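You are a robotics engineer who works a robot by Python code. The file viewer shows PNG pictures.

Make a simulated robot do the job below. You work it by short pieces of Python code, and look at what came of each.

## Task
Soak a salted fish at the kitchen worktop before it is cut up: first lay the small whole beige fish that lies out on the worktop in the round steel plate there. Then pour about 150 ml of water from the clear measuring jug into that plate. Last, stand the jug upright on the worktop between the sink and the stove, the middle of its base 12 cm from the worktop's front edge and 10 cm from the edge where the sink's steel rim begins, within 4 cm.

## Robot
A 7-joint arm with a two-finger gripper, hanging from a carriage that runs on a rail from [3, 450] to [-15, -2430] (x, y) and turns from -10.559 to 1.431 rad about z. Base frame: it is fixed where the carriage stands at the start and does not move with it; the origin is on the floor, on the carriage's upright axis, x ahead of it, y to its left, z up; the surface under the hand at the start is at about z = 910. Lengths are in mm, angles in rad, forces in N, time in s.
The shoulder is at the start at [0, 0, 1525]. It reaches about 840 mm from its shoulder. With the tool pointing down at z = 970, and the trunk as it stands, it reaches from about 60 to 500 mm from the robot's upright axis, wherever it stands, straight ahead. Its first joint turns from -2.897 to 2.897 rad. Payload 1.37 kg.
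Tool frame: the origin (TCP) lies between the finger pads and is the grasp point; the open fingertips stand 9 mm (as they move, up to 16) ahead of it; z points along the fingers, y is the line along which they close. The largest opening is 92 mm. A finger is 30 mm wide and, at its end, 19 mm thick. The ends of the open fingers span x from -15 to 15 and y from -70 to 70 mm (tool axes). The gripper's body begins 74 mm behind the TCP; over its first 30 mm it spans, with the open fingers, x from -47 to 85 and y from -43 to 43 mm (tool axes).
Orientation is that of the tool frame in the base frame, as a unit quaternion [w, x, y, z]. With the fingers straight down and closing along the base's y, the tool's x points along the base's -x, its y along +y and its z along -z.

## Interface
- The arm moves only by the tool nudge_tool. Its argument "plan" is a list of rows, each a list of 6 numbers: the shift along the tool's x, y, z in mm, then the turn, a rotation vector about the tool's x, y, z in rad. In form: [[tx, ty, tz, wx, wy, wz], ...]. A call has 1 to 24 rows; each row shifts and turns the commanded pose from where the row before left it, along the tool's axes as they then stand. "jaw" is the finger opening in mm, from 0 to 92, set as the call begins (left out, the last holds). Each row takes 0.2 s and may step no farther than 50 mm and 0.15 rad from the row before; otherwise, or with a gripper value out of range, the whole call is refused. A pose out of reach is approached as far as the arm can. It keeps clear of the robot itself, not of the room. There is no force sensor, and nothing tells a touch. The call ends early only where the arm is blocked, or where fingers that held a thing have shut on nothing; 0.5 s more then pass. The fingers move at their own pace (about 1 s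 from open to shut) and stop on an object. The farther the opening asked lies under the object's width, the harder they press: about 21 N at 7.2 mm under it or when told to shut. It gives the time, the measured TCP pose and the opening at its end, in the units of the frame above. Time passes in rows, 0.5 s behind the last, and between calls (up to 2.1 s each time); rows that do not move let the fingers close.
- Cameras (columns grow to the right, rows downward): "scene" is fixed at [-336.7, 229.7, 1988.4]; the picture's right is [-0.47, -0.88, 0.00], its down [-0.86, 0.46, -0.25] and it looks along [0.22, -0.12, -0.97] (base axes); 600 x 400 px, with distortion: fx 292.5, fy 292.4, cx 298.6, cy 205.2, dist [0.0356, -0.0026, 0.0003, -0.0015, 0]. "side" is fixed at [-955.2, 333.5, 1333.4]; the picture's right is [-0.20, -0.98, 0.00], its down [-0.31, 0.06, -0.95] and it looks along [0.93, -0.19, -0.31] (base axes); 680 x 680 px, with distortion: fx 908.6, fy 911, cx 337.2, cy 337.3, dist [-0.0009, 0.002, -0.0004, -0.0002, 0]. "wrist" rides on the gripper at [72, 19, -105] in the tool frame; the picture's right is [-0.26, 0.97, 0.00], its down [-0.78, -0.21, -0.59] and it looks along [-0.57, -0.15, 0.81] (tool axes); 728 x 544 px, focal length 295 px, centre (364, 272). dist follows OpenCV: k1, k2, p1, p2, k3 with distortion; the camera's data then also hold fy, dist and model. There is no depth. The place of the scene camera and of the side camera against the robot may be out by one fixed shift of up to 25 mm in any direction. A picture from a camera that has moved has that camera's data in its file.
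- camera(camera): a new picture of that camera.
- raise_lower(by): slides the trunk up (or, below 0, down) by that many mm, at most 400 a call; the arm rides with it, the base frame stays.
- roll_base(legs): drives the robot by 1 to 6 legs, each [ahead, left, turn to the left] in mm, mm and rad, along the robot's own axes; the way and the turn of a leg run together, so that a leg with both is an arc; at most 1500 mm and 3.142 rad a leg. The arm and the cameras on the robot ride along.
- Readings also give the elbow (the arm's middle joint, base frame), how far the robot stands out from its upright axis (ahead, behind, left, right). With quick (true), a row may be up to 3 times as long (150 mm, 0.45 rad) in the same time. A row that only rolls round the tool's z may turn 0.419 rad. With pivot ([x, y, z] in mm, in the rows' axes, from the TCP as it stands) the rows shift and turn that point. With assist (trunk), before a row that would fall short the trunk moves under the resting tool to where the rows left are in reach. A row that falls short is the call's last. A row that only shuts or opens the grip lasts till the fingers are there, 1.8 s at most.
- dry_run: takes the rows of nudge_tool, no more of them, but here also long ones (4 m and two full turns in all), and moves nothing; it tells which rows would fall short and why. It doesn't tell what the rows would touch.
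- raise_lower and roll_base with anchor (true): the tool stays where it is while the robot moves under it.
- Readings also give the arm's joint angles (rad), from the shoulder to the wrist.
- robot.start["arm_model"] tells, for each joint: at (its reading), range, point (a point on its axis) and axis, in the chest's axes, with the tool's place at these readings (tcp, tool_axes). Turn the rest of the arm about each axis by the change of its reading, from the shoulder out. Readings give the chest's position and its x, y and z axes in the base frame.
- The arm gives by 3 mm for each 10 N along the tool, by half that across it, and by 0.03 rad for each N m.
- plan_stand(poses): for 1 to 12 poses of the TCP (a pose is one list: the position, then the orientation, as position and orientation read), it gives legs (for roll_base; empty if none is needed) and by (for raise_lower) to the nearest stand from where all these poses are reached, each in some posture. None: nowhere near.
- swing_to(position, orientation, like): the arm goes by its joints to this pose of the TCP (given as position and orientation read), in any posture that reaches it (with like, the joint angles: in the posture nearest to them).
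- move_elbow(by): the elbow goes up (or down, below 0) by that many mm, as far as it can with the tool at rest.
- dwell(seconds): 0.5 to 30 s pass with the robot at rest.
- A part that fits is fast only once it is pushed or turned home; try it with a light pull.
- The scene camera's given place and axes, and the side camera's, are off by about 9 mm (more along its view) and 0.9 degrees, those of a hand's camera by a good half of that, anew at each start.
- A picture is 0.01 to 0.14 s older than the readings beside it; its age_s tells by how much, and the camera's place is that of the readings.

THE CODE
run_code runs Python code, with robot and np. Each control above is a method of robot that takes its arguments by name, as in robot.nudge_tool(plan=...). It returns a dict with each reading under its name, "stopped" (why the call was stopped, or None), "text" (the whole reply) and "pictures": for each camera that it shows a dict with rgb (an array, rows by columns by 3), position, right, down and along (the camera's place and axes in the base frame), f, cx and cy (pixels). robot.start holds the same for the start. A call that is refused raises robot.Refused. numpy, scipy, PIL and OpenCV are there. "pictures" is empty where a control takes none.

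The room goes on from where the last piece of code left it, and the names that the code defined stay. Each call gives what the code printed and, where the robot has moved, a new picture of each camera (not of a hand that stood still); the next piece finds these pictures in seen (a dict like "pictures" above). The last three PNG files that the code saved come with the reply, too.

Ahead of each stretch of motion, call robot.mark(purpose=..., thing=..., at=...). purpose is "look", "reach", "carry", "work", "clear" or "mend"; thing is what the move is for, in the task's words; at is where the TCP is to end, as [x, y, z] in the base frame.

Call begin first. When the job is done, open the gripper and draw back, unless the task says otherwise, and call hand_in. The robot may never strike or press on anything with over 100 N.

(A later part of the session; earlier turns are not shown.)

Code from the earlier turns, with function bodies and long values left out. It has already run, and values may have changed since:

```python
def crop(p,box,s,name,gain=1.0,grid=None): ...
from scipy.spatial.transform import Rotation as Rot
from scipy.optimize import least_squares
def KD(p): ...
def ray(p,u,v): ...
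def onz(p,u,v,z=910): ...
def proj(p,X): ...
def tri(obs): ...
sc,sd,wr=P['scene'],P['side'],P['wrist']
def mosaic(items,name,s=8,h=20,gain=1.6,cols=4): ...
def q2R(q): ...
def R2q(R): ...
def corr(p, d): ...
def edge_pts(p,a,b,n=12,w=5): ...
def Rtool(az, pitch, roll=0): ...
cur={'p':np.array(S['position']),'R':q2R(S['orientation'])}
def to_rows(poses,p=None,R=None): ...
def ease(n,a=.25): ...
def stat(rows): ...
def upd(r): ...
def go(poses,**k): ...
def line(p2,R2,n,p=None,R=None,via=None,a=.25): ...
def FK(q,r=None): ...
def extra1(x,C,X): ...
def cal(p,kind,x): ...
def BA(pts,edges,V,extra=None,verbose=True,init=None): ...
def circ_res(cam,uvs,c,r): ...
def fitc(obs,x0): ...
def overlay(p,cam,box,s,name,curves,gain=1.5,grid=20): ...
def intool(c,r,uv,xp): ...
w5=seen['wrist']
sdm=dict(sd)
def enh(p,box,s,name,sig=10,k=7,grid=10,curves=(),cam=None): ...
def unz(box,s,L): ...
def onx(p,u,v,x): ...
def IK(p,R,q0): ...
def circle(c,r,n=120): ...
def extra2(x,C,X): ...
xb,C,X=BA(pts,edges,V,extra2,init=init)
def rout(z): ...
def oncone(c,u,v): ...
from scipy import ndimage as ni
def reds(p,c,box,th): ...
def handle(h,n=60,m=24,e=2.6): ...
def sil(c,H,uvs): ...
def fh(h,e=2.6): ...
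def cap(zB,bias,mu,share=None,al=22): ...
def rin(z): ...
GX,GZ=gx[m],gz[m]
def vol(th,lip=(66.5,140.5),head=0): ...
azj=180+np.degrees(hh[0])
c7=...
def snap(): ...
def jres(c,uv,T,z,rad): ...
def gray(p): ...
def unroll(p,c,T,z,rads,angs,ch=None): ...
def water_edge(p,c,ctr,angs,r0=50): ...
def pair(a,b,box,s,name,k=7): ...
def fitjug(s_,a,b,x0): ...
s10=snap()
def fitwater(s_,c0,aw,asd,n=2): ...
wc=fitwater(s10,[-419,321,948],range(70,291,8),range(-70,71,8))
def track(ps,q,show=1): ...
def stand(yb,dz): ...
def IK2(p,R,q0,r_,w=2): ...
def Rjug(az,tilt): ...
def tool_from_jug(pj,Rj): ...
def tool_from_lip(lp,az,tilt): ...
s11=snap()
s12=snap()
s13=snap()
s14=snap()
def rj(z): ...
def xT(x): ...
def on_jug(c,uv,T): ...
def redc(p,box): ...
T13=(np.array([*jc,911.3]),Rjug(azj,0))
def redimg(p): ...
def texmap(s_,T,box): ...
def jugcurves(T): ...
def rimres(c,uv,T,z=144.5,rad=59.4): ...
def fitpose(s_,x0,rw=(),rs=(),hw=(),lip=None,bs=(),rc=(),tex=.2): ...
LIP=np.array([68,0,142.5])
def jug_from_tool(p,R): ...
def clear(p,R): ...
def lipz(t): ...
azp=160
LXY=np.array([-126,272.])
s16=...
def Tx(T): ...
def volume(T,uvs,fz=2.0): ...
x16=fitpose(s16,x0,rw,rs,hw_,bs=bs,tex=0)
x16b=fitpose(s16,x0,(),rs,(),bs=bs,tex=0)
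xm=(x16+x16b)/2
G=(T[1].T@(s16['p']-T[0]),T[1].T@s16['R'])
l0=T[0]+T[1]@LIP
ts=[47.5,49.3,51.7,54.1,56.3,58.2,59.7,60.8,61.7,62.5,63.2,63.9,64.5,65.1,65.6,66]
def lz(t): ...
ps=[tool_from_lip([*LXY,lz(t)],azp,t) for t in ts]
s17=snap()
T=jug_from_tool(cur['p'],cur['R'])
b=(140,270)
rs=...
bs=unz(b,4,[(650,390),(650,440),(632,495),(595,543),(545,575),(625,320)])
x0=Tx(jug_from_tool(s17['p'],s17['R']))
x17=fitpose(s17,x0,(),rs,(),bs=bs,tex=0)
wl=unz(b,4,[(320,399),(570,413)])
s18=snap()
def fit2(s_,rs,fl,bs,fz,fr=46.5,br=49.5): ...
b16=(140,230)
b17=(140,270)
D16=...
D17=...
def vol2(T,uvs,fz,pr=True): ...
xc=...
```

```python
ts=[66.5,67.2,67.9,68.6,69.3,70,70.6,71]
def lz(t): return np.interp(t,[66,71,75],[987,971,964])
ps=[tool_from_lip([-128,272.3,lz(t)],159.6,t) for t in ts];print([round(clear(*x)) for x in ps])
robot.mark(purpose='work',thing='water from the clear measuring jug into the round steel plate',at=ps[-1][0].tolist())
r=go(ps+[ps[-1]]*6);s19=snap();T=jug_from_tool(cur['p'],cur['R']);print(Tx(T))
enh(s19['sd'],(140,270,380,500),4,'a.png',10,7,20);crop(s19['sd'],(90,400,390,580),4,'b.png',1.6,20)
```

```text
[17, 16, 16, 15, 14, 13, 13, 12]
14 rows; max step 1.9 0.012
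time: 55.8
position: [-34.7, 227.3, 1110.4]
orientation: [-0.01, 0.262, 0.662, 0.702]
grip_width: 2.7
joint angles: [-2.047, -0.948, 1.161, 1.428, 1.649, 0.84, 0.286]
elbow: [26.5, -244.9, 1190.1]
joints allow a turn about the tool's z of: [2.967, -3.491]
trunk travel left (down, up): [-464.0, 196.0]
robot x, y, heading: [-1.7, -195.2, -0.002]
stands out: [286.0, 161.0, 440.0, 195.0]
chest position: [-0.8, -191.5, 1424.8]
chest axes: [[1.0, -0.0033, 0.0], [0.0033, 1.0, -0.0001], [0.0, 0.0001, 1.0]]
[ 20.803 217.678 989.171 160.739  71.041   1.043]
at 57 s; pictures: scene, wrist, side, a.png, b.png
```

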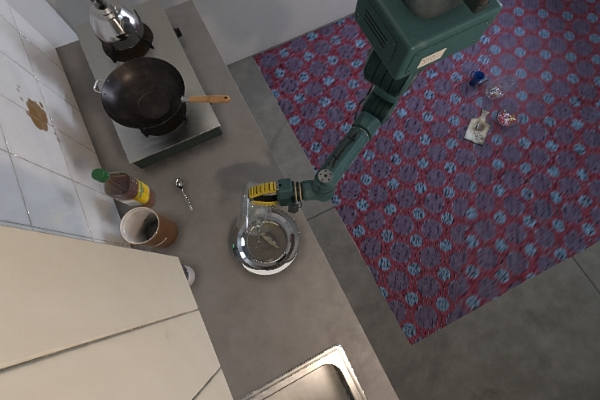

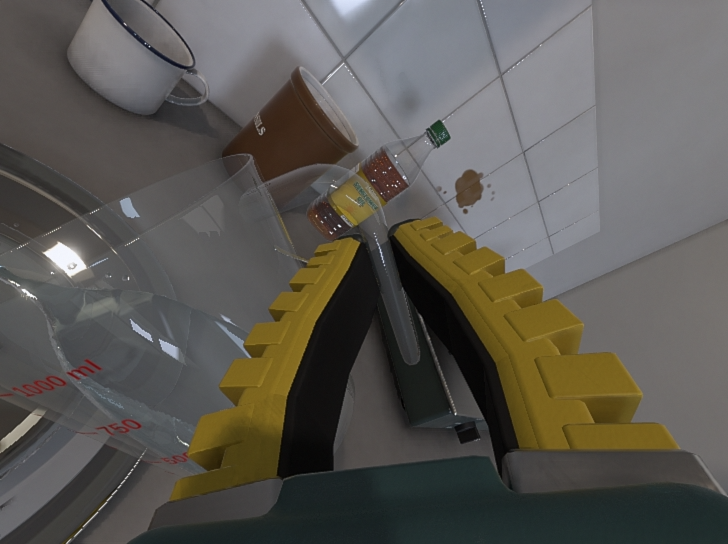

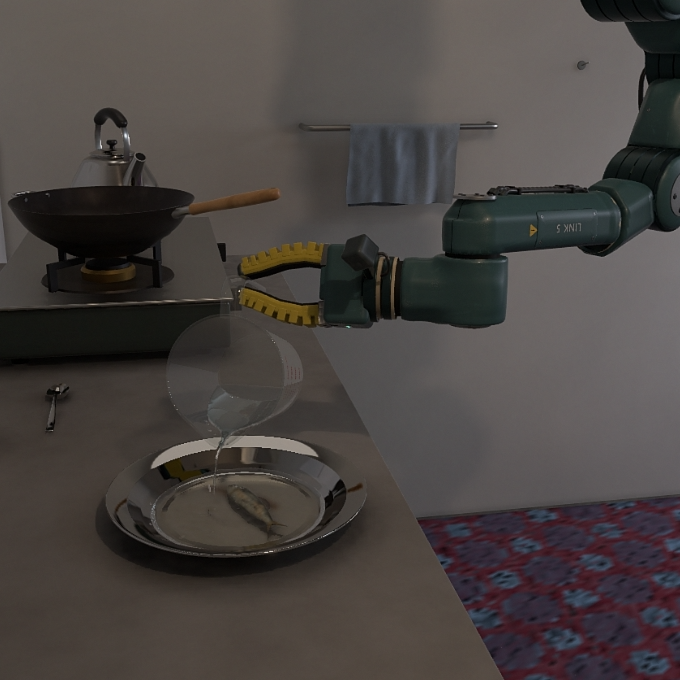

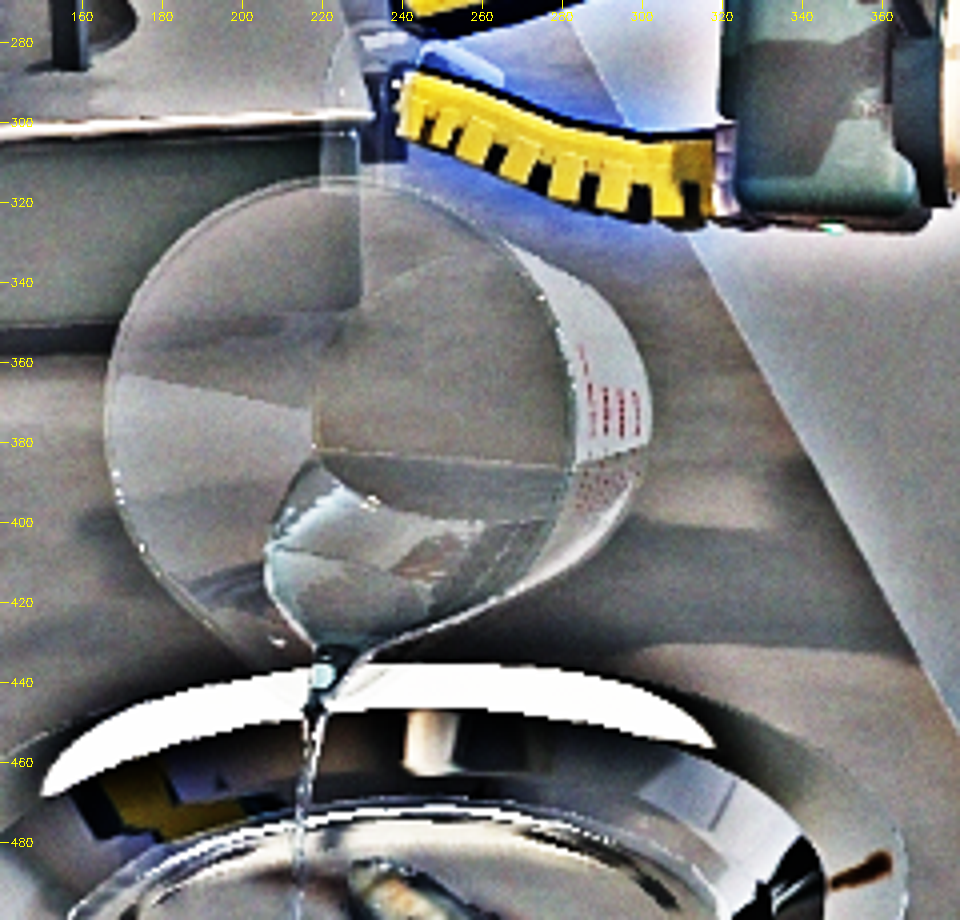

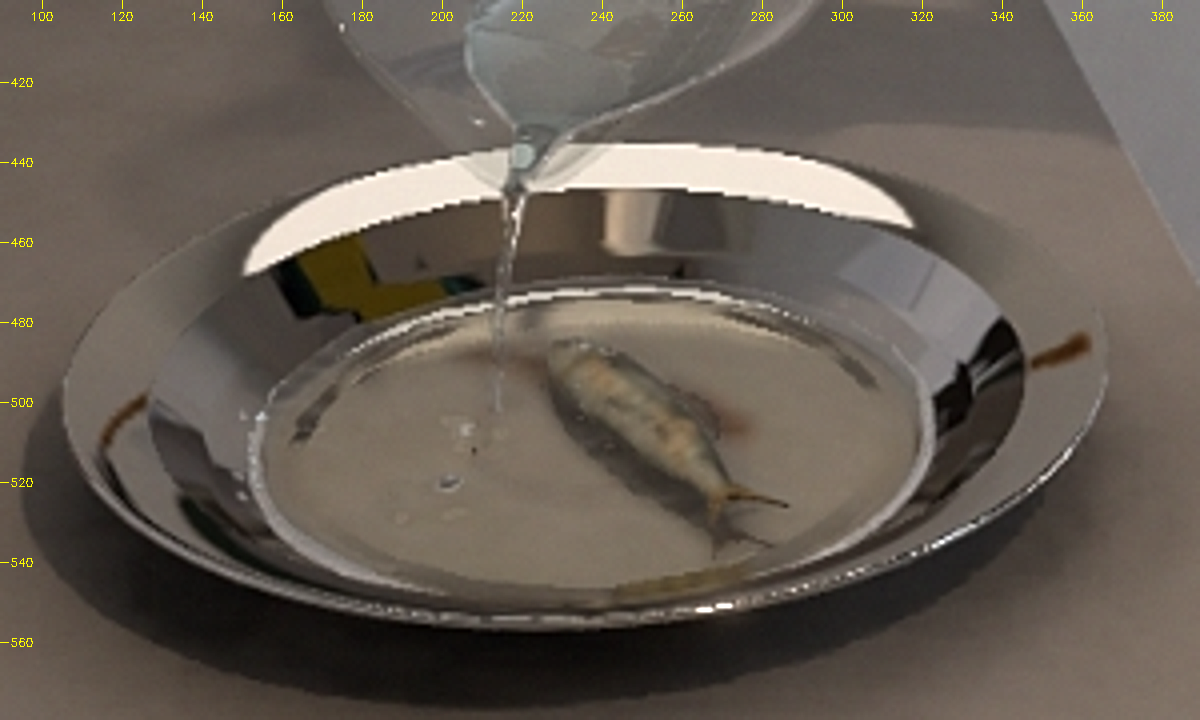

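```python
D19=(unz(b17,4,[(103,420),(112,345),(145,270),(200,214),(270,182),(340,174),(420,189),(480,221),(116,500),(142,558),(180,606)]),unz(b17,4,[(311,420),(320,360),(365,298),(410,269),(460,255)]),unz(b17,4,[(650,390),(651,430),(638,480),(600,535),(565,563),(625,320),(590,282)]))
x19,c_=fit2(s19,*D19,3,47,50);print(x19,c_,vol2(xT(x19),unz(b17,4,[(320,450),(560,469)]),3))
s20=snap()
def wline(s_,us,v0,v1):
    g=gray(s_['sd']);o=[]
    for u in us:
        pr=g[v0:v1,u-4:u+5].mean(1);vv=np.arange(0,len(pr)-1,.05);f=ni.gaussian_filter1d(np.interp(vv,np.arange(len(pr)),pr),12,order=1);o.append((u,v0+vv[f.argmin()]-.6))
    return o
for s_,x_,v0,v1 in((s17,xc,366,380),(s18,xc,366,382),(s19,x19,379,391),(s20,x19,379,392)):
    wl=wline(s_,[240,250,260,270],v0,v1);print(np.array(wl)[:,1],vol2(xT(x_),wl,3))
enh(s20['sd'],(140,270,380,500),4,'a.png',10,7,20);crop(s20['sd'],(90,400,390,580),4,'b.png',1.6,20)
```

```text
[ 19.062 216.506 991.665 160.562  70.272   1.486] 15.555752501839631 (np.float64(122.8), np.float64(4.9))
[370.4 371.  371.7 372.3] (np.float64(221.3), np.float64(6.0))
[372.9 373.2 374.1 374.8] (np.float64(193.0), np.float64(3.5))
[383.85 384.6  385.55 386.3 ] (np.float64(119.5), np.float64(4.6))
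[385.3 385.9 386.6 387.3] (np.float64(107.9), np.float64(3.3))
at 61 s; pictures: a.png, b.png
```

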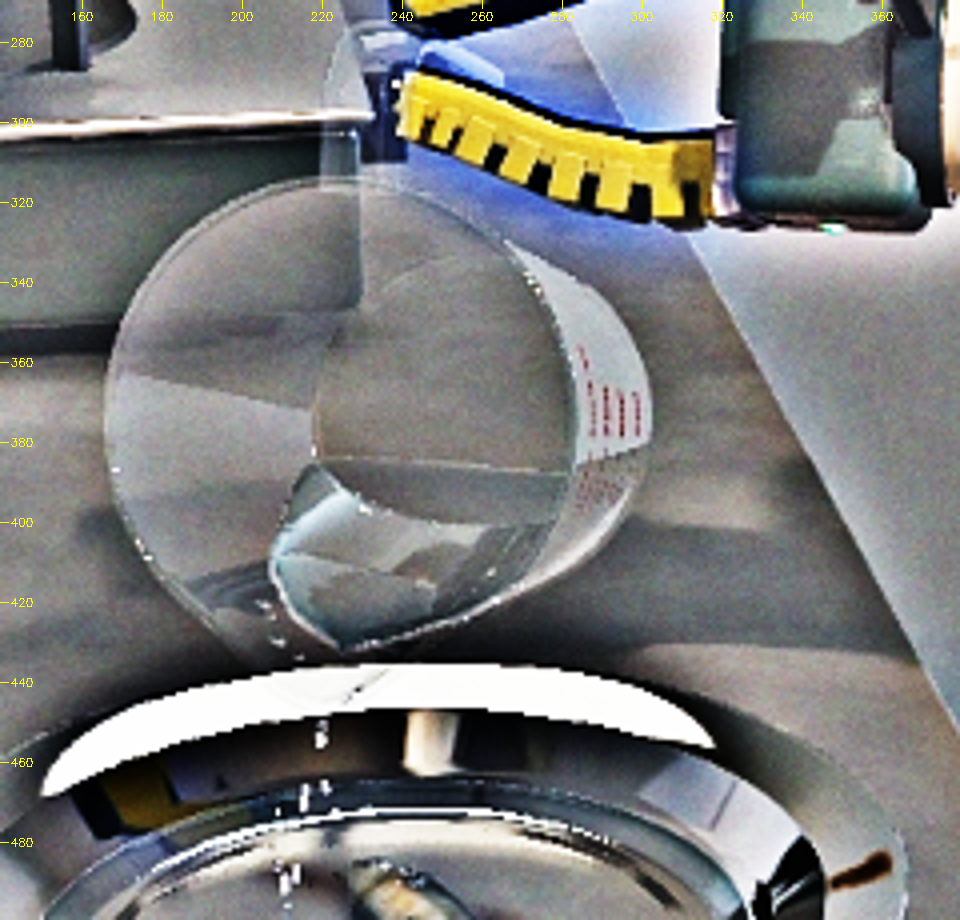

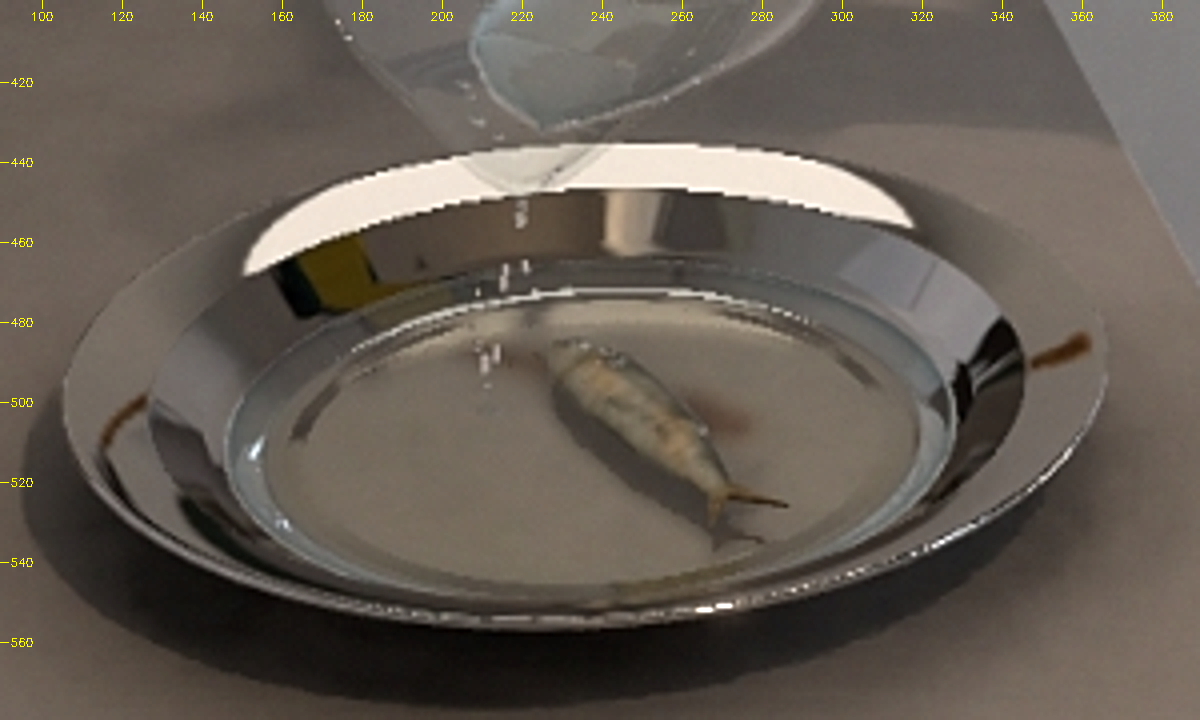

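```python
bp=(90,400)
def platefit(uv):
    s=least_squares(lambda x:circ_res(C['sd'],uv,np.array([-148,x[0],x[1]]),x[2]),[256,920,85]);return s.x.round(1),np.abs(s.fun).max().round(1)
print('water',platefit(unz(bp,4,[(223,450),(240,397),(300,340),(400,292),(500,266),(610,256),(720,263),(820,287),(900,330),(945,380),(956,420),(935,480),(245,510)])))
print('floor edge',platefit(unz((90,420),4,[(262,385),(290,330),(360,280),(450,243),(600,220),(720,230),(810,251),(890,298),(925,355),(905,415)])))
print('rim',platefit(unz(bp,4,[(63,400),(620,142),(1110,365),(540,632),(300,205),(900,185)])))
# floor height from the tail tip and its mirror image
tt=tri([(cal(w5,'w',xb),297,99),(C['sd'],286.7,526.2)]);print(tt)
o,d=ray(C['sd'],285.5,537.6);m_=o+d*(tt[0][0]-o[0])/d[0];print('floor z',(m_[2]+tt[0][2])/2)
```

```text
water (array([257.4, 919.7,  88.5]), np.float64(0.9))
floor edge (array([256.9, 911. ,  80.1]), np.float64(0.9))
rim (array([256.3, 935.6, 124.7]), np.float64(3.1))
(array([-199.196,  216.849,  919.176]), [0.4, 0.4])
floor z 913.2694334310972
at 61 s; pictures: none, as the robot has not moved
```

```python
def outline(T,v,fz=3):
    zz=(T[0][2]+T[1][2,0]*GX+T[1][2,2]*(GZ+2))[GZ+2>fz];zl=np.sort(zz)[int(v*500)];o=[]
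    for a in np.radians(np.arange(-180,180,2.)):
        A=T[0]+T[1]@[rin(fz-2)*np.cos(a),rin(fz-2)*np.sin(a),fz];B=T[0]+T[1]@[rin(138)*np.cos(a),rin(138)*np.sin(a),140];t=(zl-A[2])/(B[2]-A[2])
        if 0<t<1:o.append(A+t*(B-A))
    return np.array(o)
T=xT(x19)
cv=[(outline(T,80),(255,0,0)),(outline(T,105),(0,255,0)),(outline(T,130),(255,255,0))]
overlay(s20['sd'],C['sd'],(190,365,310,455),9,'a.png',cv,1.9,10)
overlay(s20['w'],s20['c'],(0,240,260,480),4,'b.png',cv,1.9,20)
```

```text
at 61 s; pictures: a.png, b.png
```

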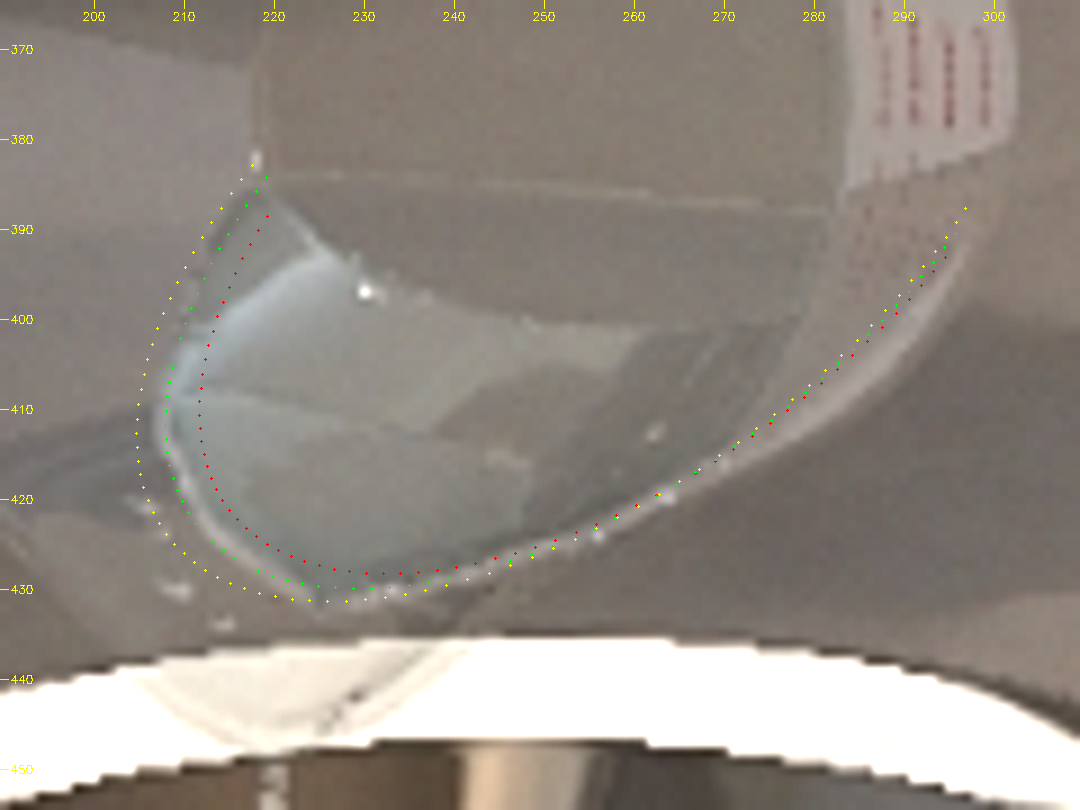

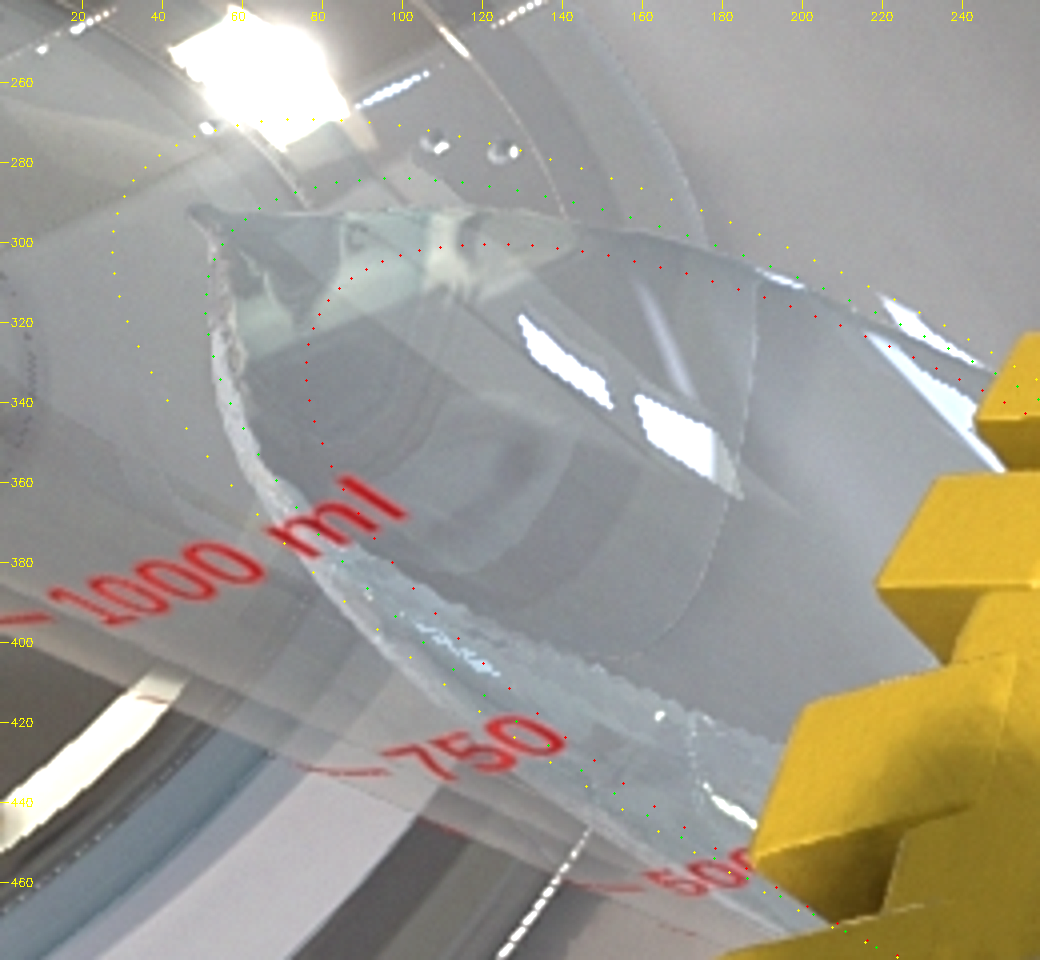

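```python
tgt=np.array([-473,211,911.3]);azf=188
pf,Rf_=tool_from_jug(tgt,Rjug(azf,0));print(pf,Rot.from_matrix(Rtool(azf-89.65,1,2.3).T@Rf_).as_rotvec()*57.3)
x0=Tx(jug_from_tool(cur['p'],cur['R']));n=24
ph_=pf+[0,0,12]
pp=[cur['p']+[0,0,z] for z in(1,3.5,7,11)];pp+=[p_ for p_,_ in line(ph_,Rf_,20,pp[-1],cur['R'],via=[pp[-1]+[-5,0,22],ph_+[20,0,110]],a=.35)]
et=np.r_[ease(15,.3),np.ones(9)];ea=np.r_[np.zeros(4),ease(20,.35)]
ps=[(pp[i],xT(np.array([0,0,0,x0[3]+(azf-x0[3])*ea[i],x0[4]*(1-et[i]),x0[5]*(1-et[i])]))[1]@G[1]) for i in range(n)]
print([round(clear(*x)) for x in ps]);print([(lambda T:(T[0]+T[1]@LIP).round().tolist())(jug_from_tool(*x)) for x in ps[::2]]);stat(to_rows(ps))
d=robot.dry_run(plan=to_rows(ps[1::2]+[(pf,Rf_),(pf-60*Rf_[:,2],Rf_),(pf-70*Rf_[:,2]+[50,0,80],Rf_)]))['text'];print(d)
if 'every row' in d and min(clear(*x) for x in ps)>9:
    robot.mark(purpose='carry',thing='clear measuring jug',at=pf.tolist())
    r=go(ps);s21=snap();T=jug_from_tool(cur['p'],cur['R']);print(Tx(T))
    enh(s21['sd'],(230,440,490,680),4,'a.png',10,7,20,jugcurves(T),C['sd'])
    enh(s21['sc'],(270,270,370,370),10,'b.png',8,7,10,jugcurves(T),C['sc'])
    pair(s14['w'],s21['w'],(0,120,450,480),1.7,'c.png')
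```

```text
[-375.826  213.652 1003.059] [-0.066  0.354  1.16 ]
[13, 14, 13, 11, 14, 20, 27, 36, 46, 57, 69, 79, 85, 82, 103, 94, 83, 70, 56, 42, 30, 20, 14, 12]
[[-128.0, 272.0, 973.0], [-141.0, 277.0, 991.0], [-165.0, 284.0, 1024.0], [-200.0, 287.0, 1064.0], [-246.0, 282.0, 1105.0], [-301.0, 269.0, 1142.0], [-358.0, 254.0, 1161.0], [-415.0, 239.0, 1156.0], [-471.0, 225.0, 1136.0], [-514.0, 213.0, 1110.0], [-534.0, 206.0, 1084.0], [-540.0, 202.0, 1068.0]]
24 rows; max step 29.4 0.122
every row is in reach
24 rows; max step 29.4 0.122
time: 68.5
position: [-376.0, 213.9, 1015.0]
orientation: [0.543, -0.482, -0.523, -0.445]
grip_width: 2.7
joint angles: [-2.665, 0.038, 0.469, 0.934, 1.494, 0.951, 1.778]
elbow: [-102.2, -139.9, 1148.8]
joints allow a turn about the tool's z of: [1.222, -5.061]
trunk travel left (down, up): [-464.0, 196.0]
robot x, y, heading: [-1.7, -195.2, -0.002]
stands out: [286.0, 409.0, 422.0, 94.0]
chest position: [-0.7, -191.5, 1424.8]
chest axes: [[1.0, -0.0033, 0.0001], [0.0033, 1.0, -0.0001], [-0.0001, 0.0001, 1.0]]
[-472.957  211.574  923.003 -172.263    0.131    0.094]
at 69 s; pictures: scene, wrist, side, a.png, b.png, c.png
```

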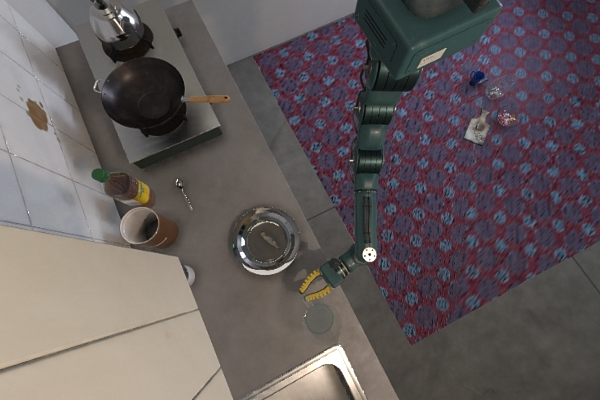

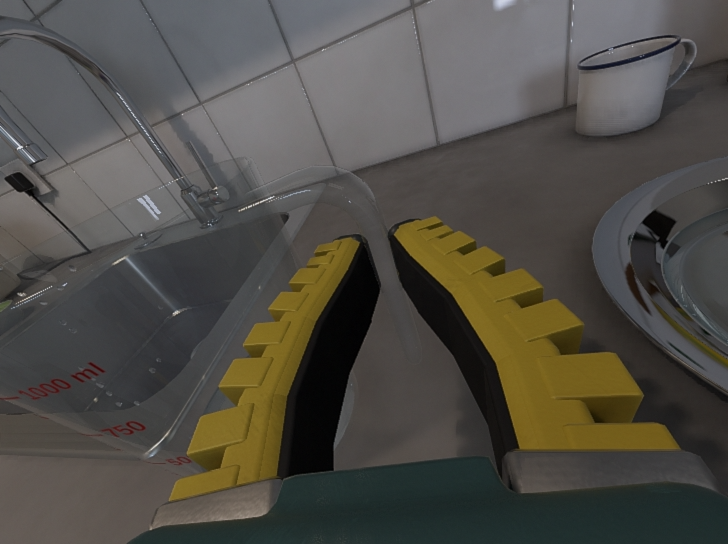

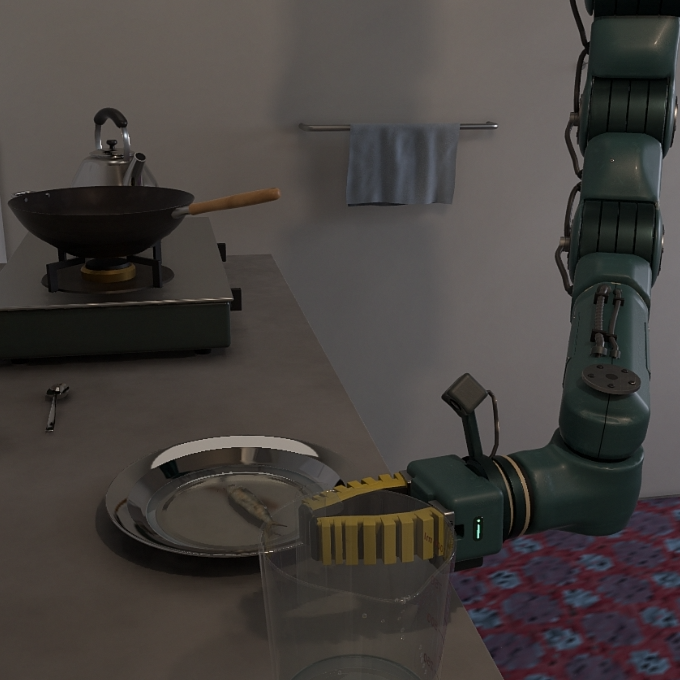

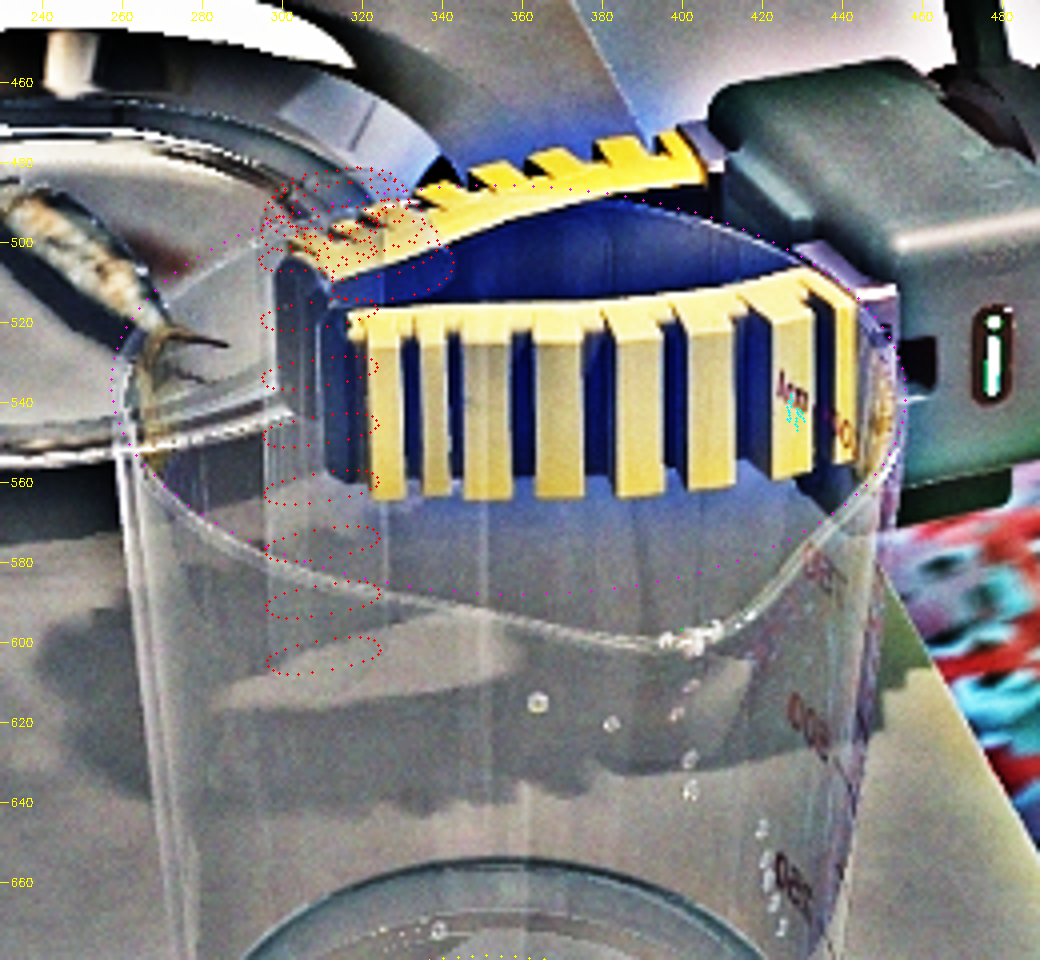

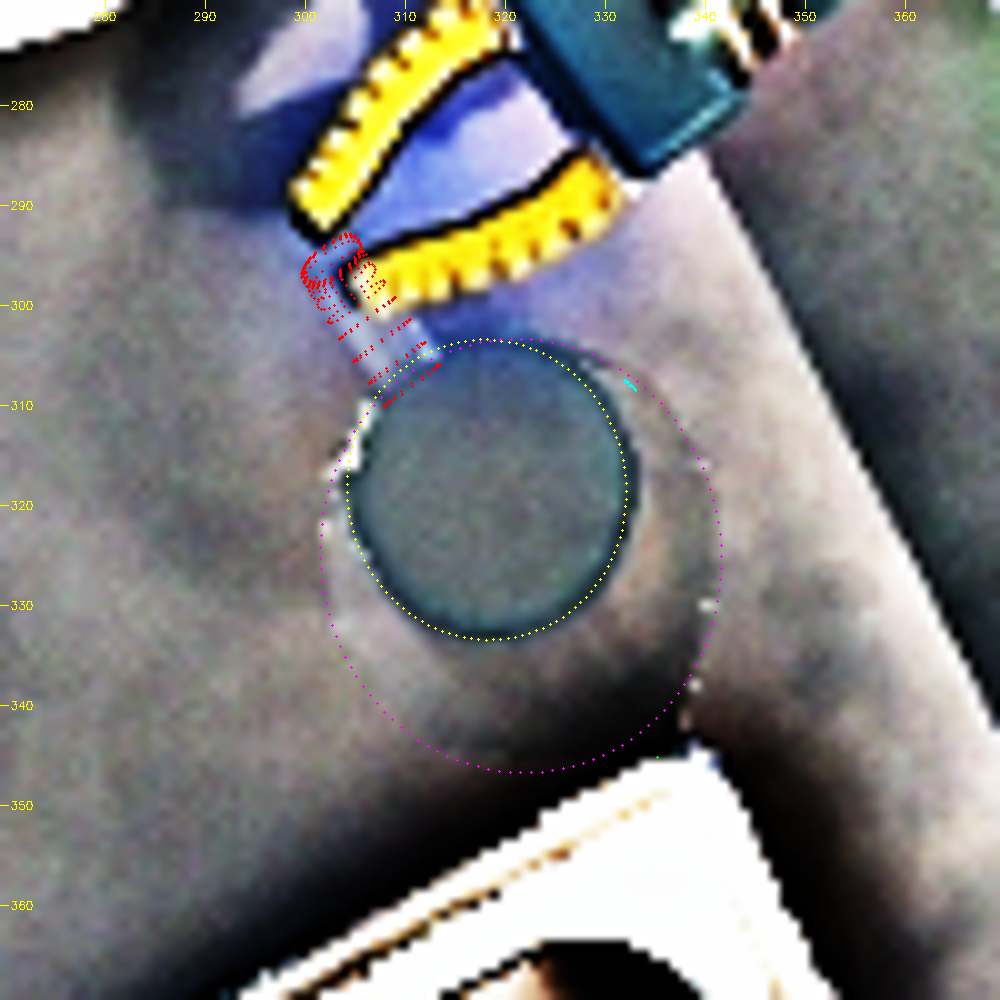

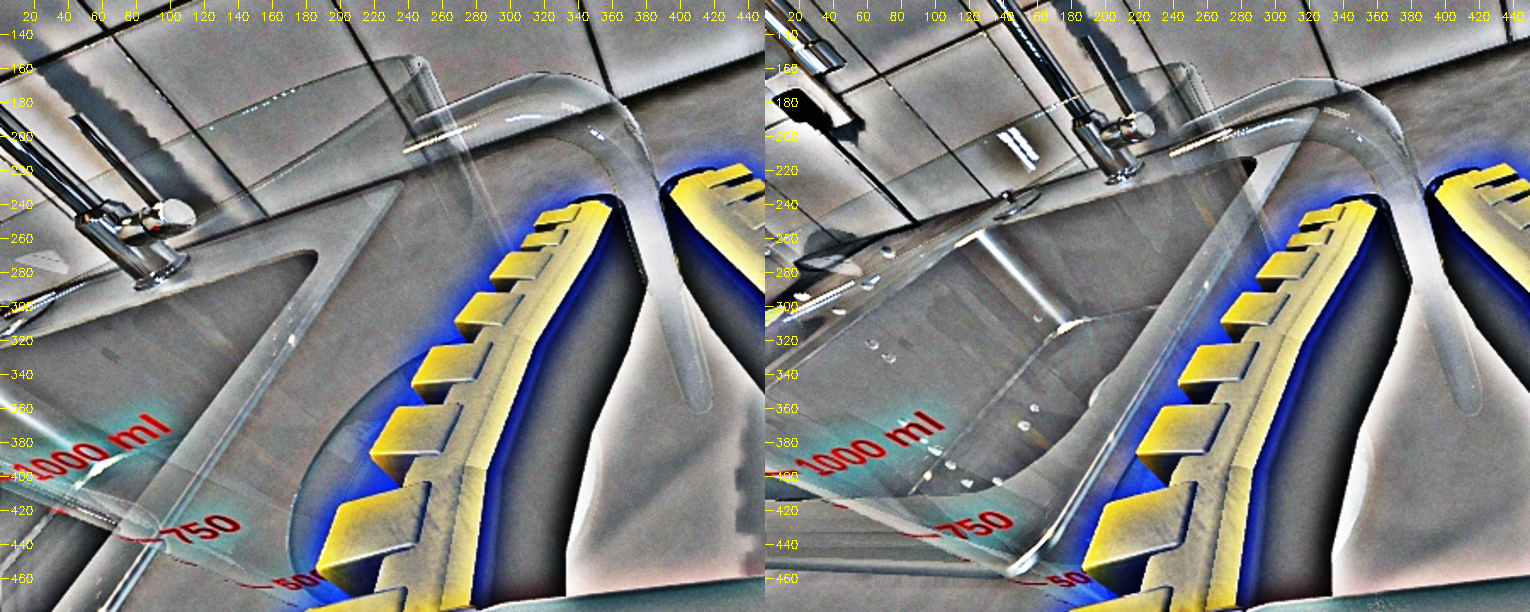

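```python
s22=snap();T=jug_from_tool(cur['p'],cur['R'])
pair(s21['sd'],s22['sd'],(250,470,470,680),3.4,'a.png')
enh(s22['sd'],(270,630,460,680),7,'b.png',10,8,10)
enh(sdm,(100,630,290,680),7,'c.png',10,8,10)
def level(s_,c0,rad):
    for i in range(2):
        a=water_edge(s_['sc'],C['sc'],c0,range(60,301,10),rad);b=water_edge(s_['sd'],C['sd'],c0,range(-60,41,6),rad)
        s=least_squares(lambda x:np.r_[circ_res(C['sc'],a,x[:3],x[3]),circ_res(C['sd'],b,x[:3]+[0,x[5],0],x[4]),(x[4]-rad)*3],[*c0,rad,rad,0],loss='soft_l1',f_scale=.3);c0=s.x[:3]
    return s.x
print(level({'sc':sc,'sd':sd},[-451,321.6,947.5],49.9))
print(level(s11,[-412.7,320,947.5],49.9))
print(level(s21,[-472,210,943],48.6));print(level(s22,[-472,210,942],48.6))
```

```text
[-450.49   321.367  946.757   49.994   49.893    0.469]
[-411.409  319.889  946.295   50.522   49.887    0.224]
[-470.038  209.663  941.604   49.267   48.58    -0.934]
[-469.6    209.885  941.255   49.59    48.581   -1.252]
at 69 s; pictures: a.png, b.png, c.png
```

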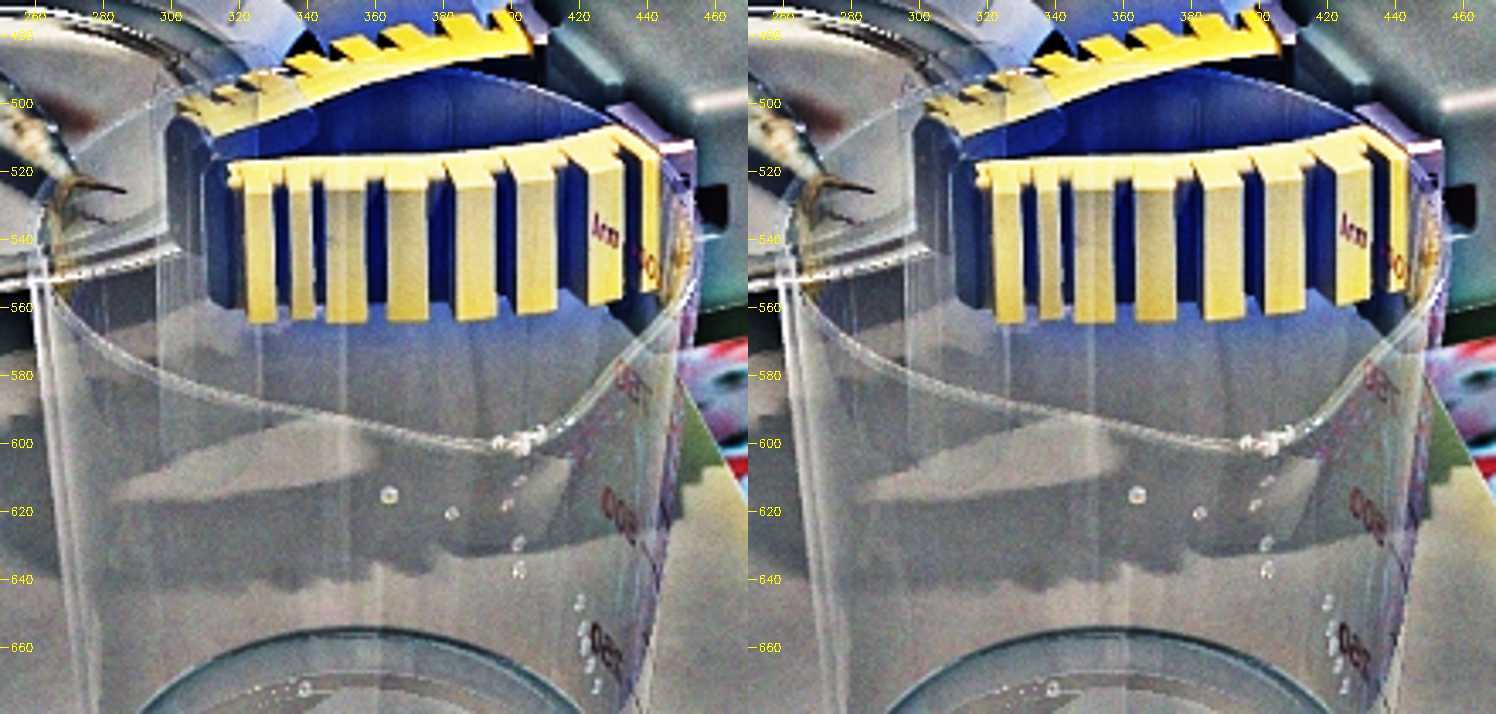

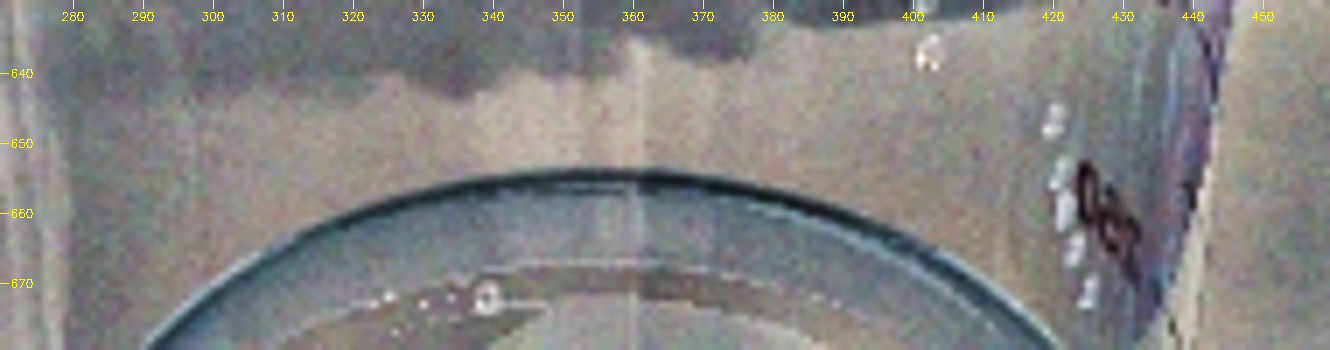

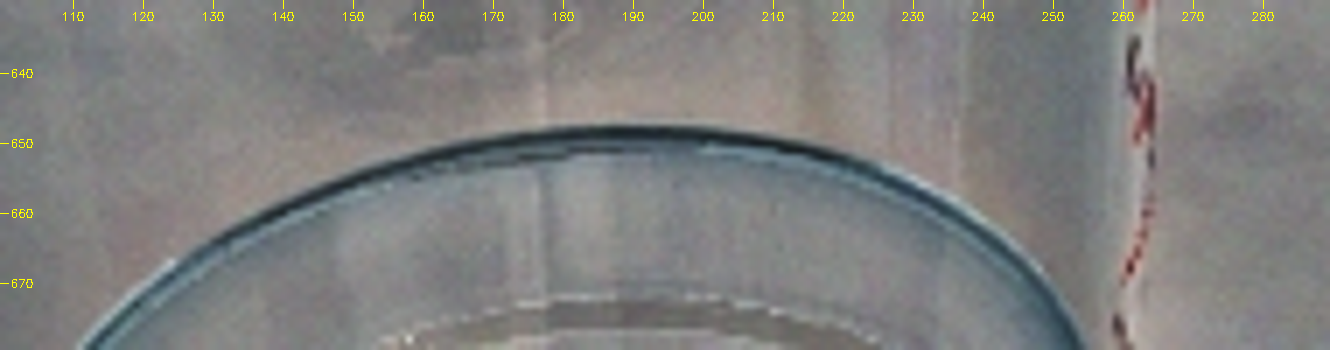

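```python
def far_on(c,uv,T,which=-1):
    o,d=ray(c,*uv);o=T[1].T@(o-T[0]);d=T[1].T@d;t=np.linspace(20,900,17600);Y=o+t[:,None]*d;f=np.hypot(*Y[:,:2].T)-(49.6+(59.6-49.6)*Y[:,2]/144.5);i=np.where(f<0)[0];Y=Y[i[which]];return round(Y[2],1),round(np.degrees(np.arctan2(Y[1],Y[0])))
m10=unz((180,0),3.2,[(114,343),(180,375),(235,447),(284,468),(326,525),(364,541),(397,587)])
print('marks s10',[far_on(s10['c'],u,T13) for u in m10])
m7=unz((220,0),3.5,[(114,315),(161,350),(201,412),(239,438),(272,493),(304,514),(332,560)])
T7=(np.array([-451.5,321.7,911.3]),Rjug(azj,0));print('marks s7',[far_on(c7,u,T7) for u in m7])
# marks lie on the meridian 90 deg from the spout: cut the rays with that plane
def merid(c,uv,T):
    o,d=ray(c,*uv);o=T[1].T@(o-T[0]);d=T[1].T@d;return (o-d*o[0]/d[0]).round(1)
m12=unz((60,70),2.6,[(172,575),(218,626),(292,668),(328,711),(388,748)]);print('s12',[merid(s12['c'],u,T13) for u in m12])
enh(s22['sd'],(395,510,465,680),7,'a.png',10,8,10)
crop(s11['w'],(290,320,420,470),7,'b.png',2.2,10)
T=jug_from_tool(cur['p'],cur['R'])
rs=unz((250,470),3.4,[(36,245),(52,180),(100,130),(160,95),(470,68),(530,85),(600,120),(660,170),(701,250),(60,315),(130,375),(200,402)])
x22=fitpose(s22,Tx(T),(),rs,(),lip=(403,602),tex=0)
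print(fitpose(s13,Tx(T13),(),unz((55,420),4,[(85,430),(100,380),(150,325),(215,285),(330,243),(700,235),(790,282),(842,370),(110,490),(170,535)]),(),lip=(170,578),tex=0))
```

```text
marks s10 [(np.float64(121.5), 78), (np.float64(108.7), 75), (np.float64(95.1), 78), (np.float64(81.6), 74), (np.float64(67.2), 78), (np.float64(52.8), 74), (np.float64(37.4), 78)]
marks s7 [(np.float64(121.6), 77), (np.float64(108.9), 74), (np.float64(95.7), 77), (np.float64(82.3), 74), (np.float64(67.9), 77), (np.float64(53.3), 74), (np.float64(37.6), 77)]
s12 [array([  0. ,  67.3, 123.7]), array([  0. ,  68.5, 113.7]), array([ 0. , 65.2, 99.6]), array([ 0. , 66.6, 89.5]), array([ 0. , 63.9, 74.3])]
jug [-462.406  208.449  917.2   -170.232    2.181    1.122] cost 4.3
jug [-414.823  319.282  913.35   177.392    0.208    0.299] cost 1.5
[-414.823  319.282  913.35   177.392    0.208    0.299]
at 69 s; pictures: a.png, b.png
```

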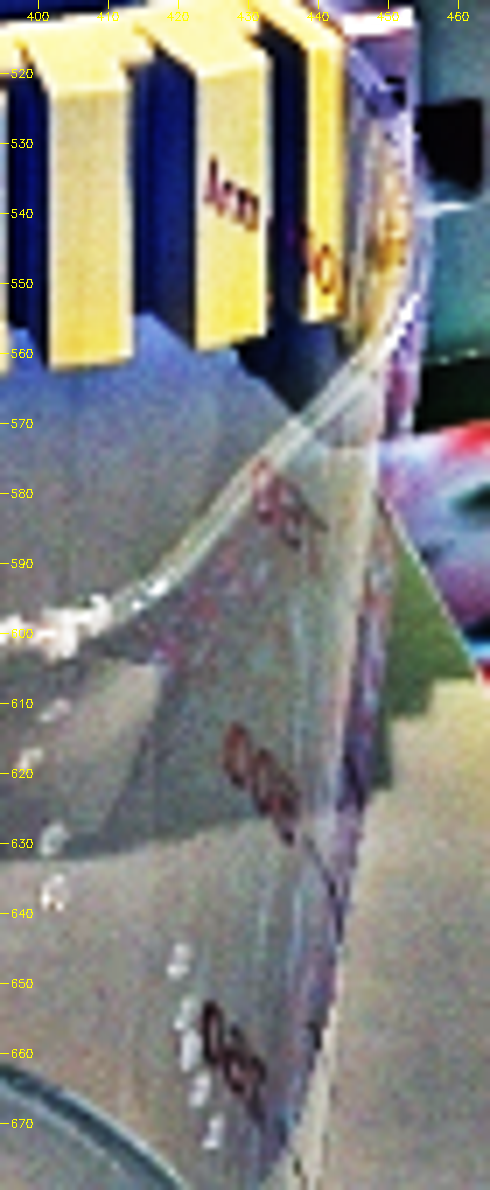

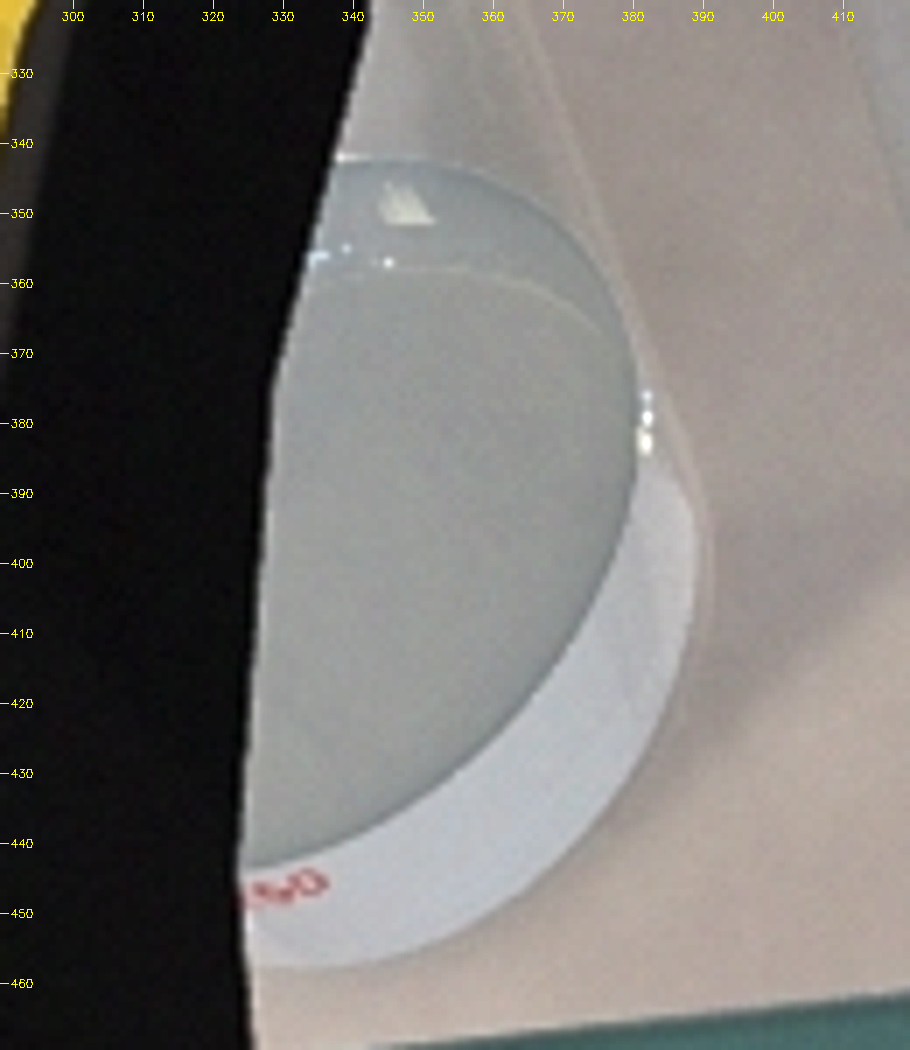

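```python
for xx in(-473,-470,-467):
    T=(np.array([xx,209.3,921.5]),Rjug(188,0.5))
    lab=[far_on(C['sd'],u,T) for u in[(425,656.5),(428.8,617.3),(431.8,578.5),(426,536)]]
    b=water_edge(s22['sd'],C['sd'],[-470,209.3,941.5],range(-60,41,6),48.6)
    s=least_squares(lambda x:circ_res(C['sd'],b,np.array([xx,x[0],x[1]]),48.6),[209,941]);print(xx,lab,'water',s.x[1]-921.5)
print('s10 labels',[far_on(s10['c'],u,T13) for u in unz((180,0),3.2,[(407,676),(338,628),(250,575),(158,565)])],'water',wc[2]-911.3)
```

```text
-473 [(np.float64(37.8), 101), (np.float64(67.1), 101), (np.float64(95.1), 103), (np.float64(121.3), 112)] water 22.306648024784522
-470 [(np.float64(36.7), 99), (np.float64(66.1), 100), (np.float64(94.1), 101), (np.float64(120.2), 111)] water 20.022148172091534
-467 [(np.float64(35.7), 97), (np.float64(65.2), 98), (np.float64(93.2), 99), (np.float64(119.1), 109)] water 17.737912703917914
s10 labels [(np.float64(40.9), 102), (np.float64(69.1), 101), (np.float64(96.8), 102), (np.float64(124.4), 114)] water 35.72051057266981
at 69 s; pictures: none, as the robot has not moved
```

```python
pe,Re=tool_from_lip([-128,272.3,1006],159.6,60)
x0=Tx(jug_from_tool(cur['p'],cur['R']));x0[3]%=360
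n=24;pp=line(pe,Re,n,via=[cur['p']+[10,0,95],pe+[-170,5,5]],a=.3);ps=[]
ut=np.r_[np.zeros(8),ease(16,.35)]
for (p_,_),s,u in zip(pp,ease(n,.3),ut): ps.append((p_,Rjug(x0[3]+(159.6-x0[3])*s,60*u)@G[1]))
ts=[61,63,65.3,67.4,69,70.2,71.1,71.8,72.4,72.9,73.2]
ps2=[tool_from_lip([-128,272.3,np.interp(t,[60,66,71,73.2],[1006,988,973,968])],159.6,t) for t in ts]
print([round(clear(*x)) for x in ps+ps2])
d=robot.dry_run(plan=to_rows(ps[1::2]+ps2))['text'];print(d)
if 'every row' in d and min(clear(*x) for x in ps+ps2)>10:
    robot.mark(purpose='mend',thing='water from the clear measuring jug into the round steel plate',at=ps2[-1][0].tolist())
    r=go(ps)
    if not r['stopped']:
        r=go(ps2+[ps2[-1]]*6);s23=snap();print(Tx(jug_from_tool(cur['p'],cur['R'])))
        enh(s23['sd'],(140,270,380,500),4,'a.png',10,7,20);crop(s23['sd'],(90,400,390,580),4,'b.png',1.6,20)
```

```text
[14, 19, 27, 38, 50, 63, 76, 87, 94, 97, 96, 74, 65, 49, 40, 33, 26, 21, 17, 15, 14, 16, 21, 24, 23, 20, 18, 18, 16, 15, 14, 14, 14, 14, 13]
every row is in reach
24 rows; max step 24.1 0.105
time: 73.8
position: [-12.3, 219.0, 1122.9]
orientation: [-0.08, 0.322, 0.634, 0.699]
grip_width: 2.7
joint angles: [-1.951, -0.981, 1.066, 1.613, 1.724, 0.747, 0.386]
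elbow: [25.9, -261.4, 1181.2]
joints allow a turn about the tool's z of: [2.793, -3.491]
trunk travel left (down, up): [-464.0, 196.0]
robot x, y, heading: [-1.7, -195.2, -0.002]
stands out: [286.0, 140.0, 432.0, 201.0]
chest position: [-0.9, -191.3, 1421.3]
chest axes: [[1.0, -0.0033, 0.0], [0.0033, 1.0, -0.0002], [0.0, 0.0002, 1.0]]
17 rows; max step 5.5 0.04
time: 77.5
position: [-41.7, 228.5, 1110.3]
orientation: [0.004, 0.251, 0.662, 0.706]
grip_width: 2.7
joint angles: [-2.07, -0.881, 1.066, 1.494, 1.667, 0.869, 0.209]
elbow: [27.6, -240.3, 1175.1]
joints allow a turn about the tool's z of: [2.967, -3.491]
trunk travel left (down, up): [-464.0, 196.0]
robot x, y, heading: [-1.7, -195.2, -0.002]
stands out: [286.0, 170.0, 441.0, 189.0]
chest position: [-0.9, -191.2, 1421.3]
chest axes: [[1.0, -0.0033, 0.0], [0.0033, 1.0, -0.0001], [0.0, 0.0001, 1.0]]
[ 18.09  218.361 991.17  158.525  73.016  -0.972]
at 79 s; pictures: scene, wrist, side, a.png, b.png
```

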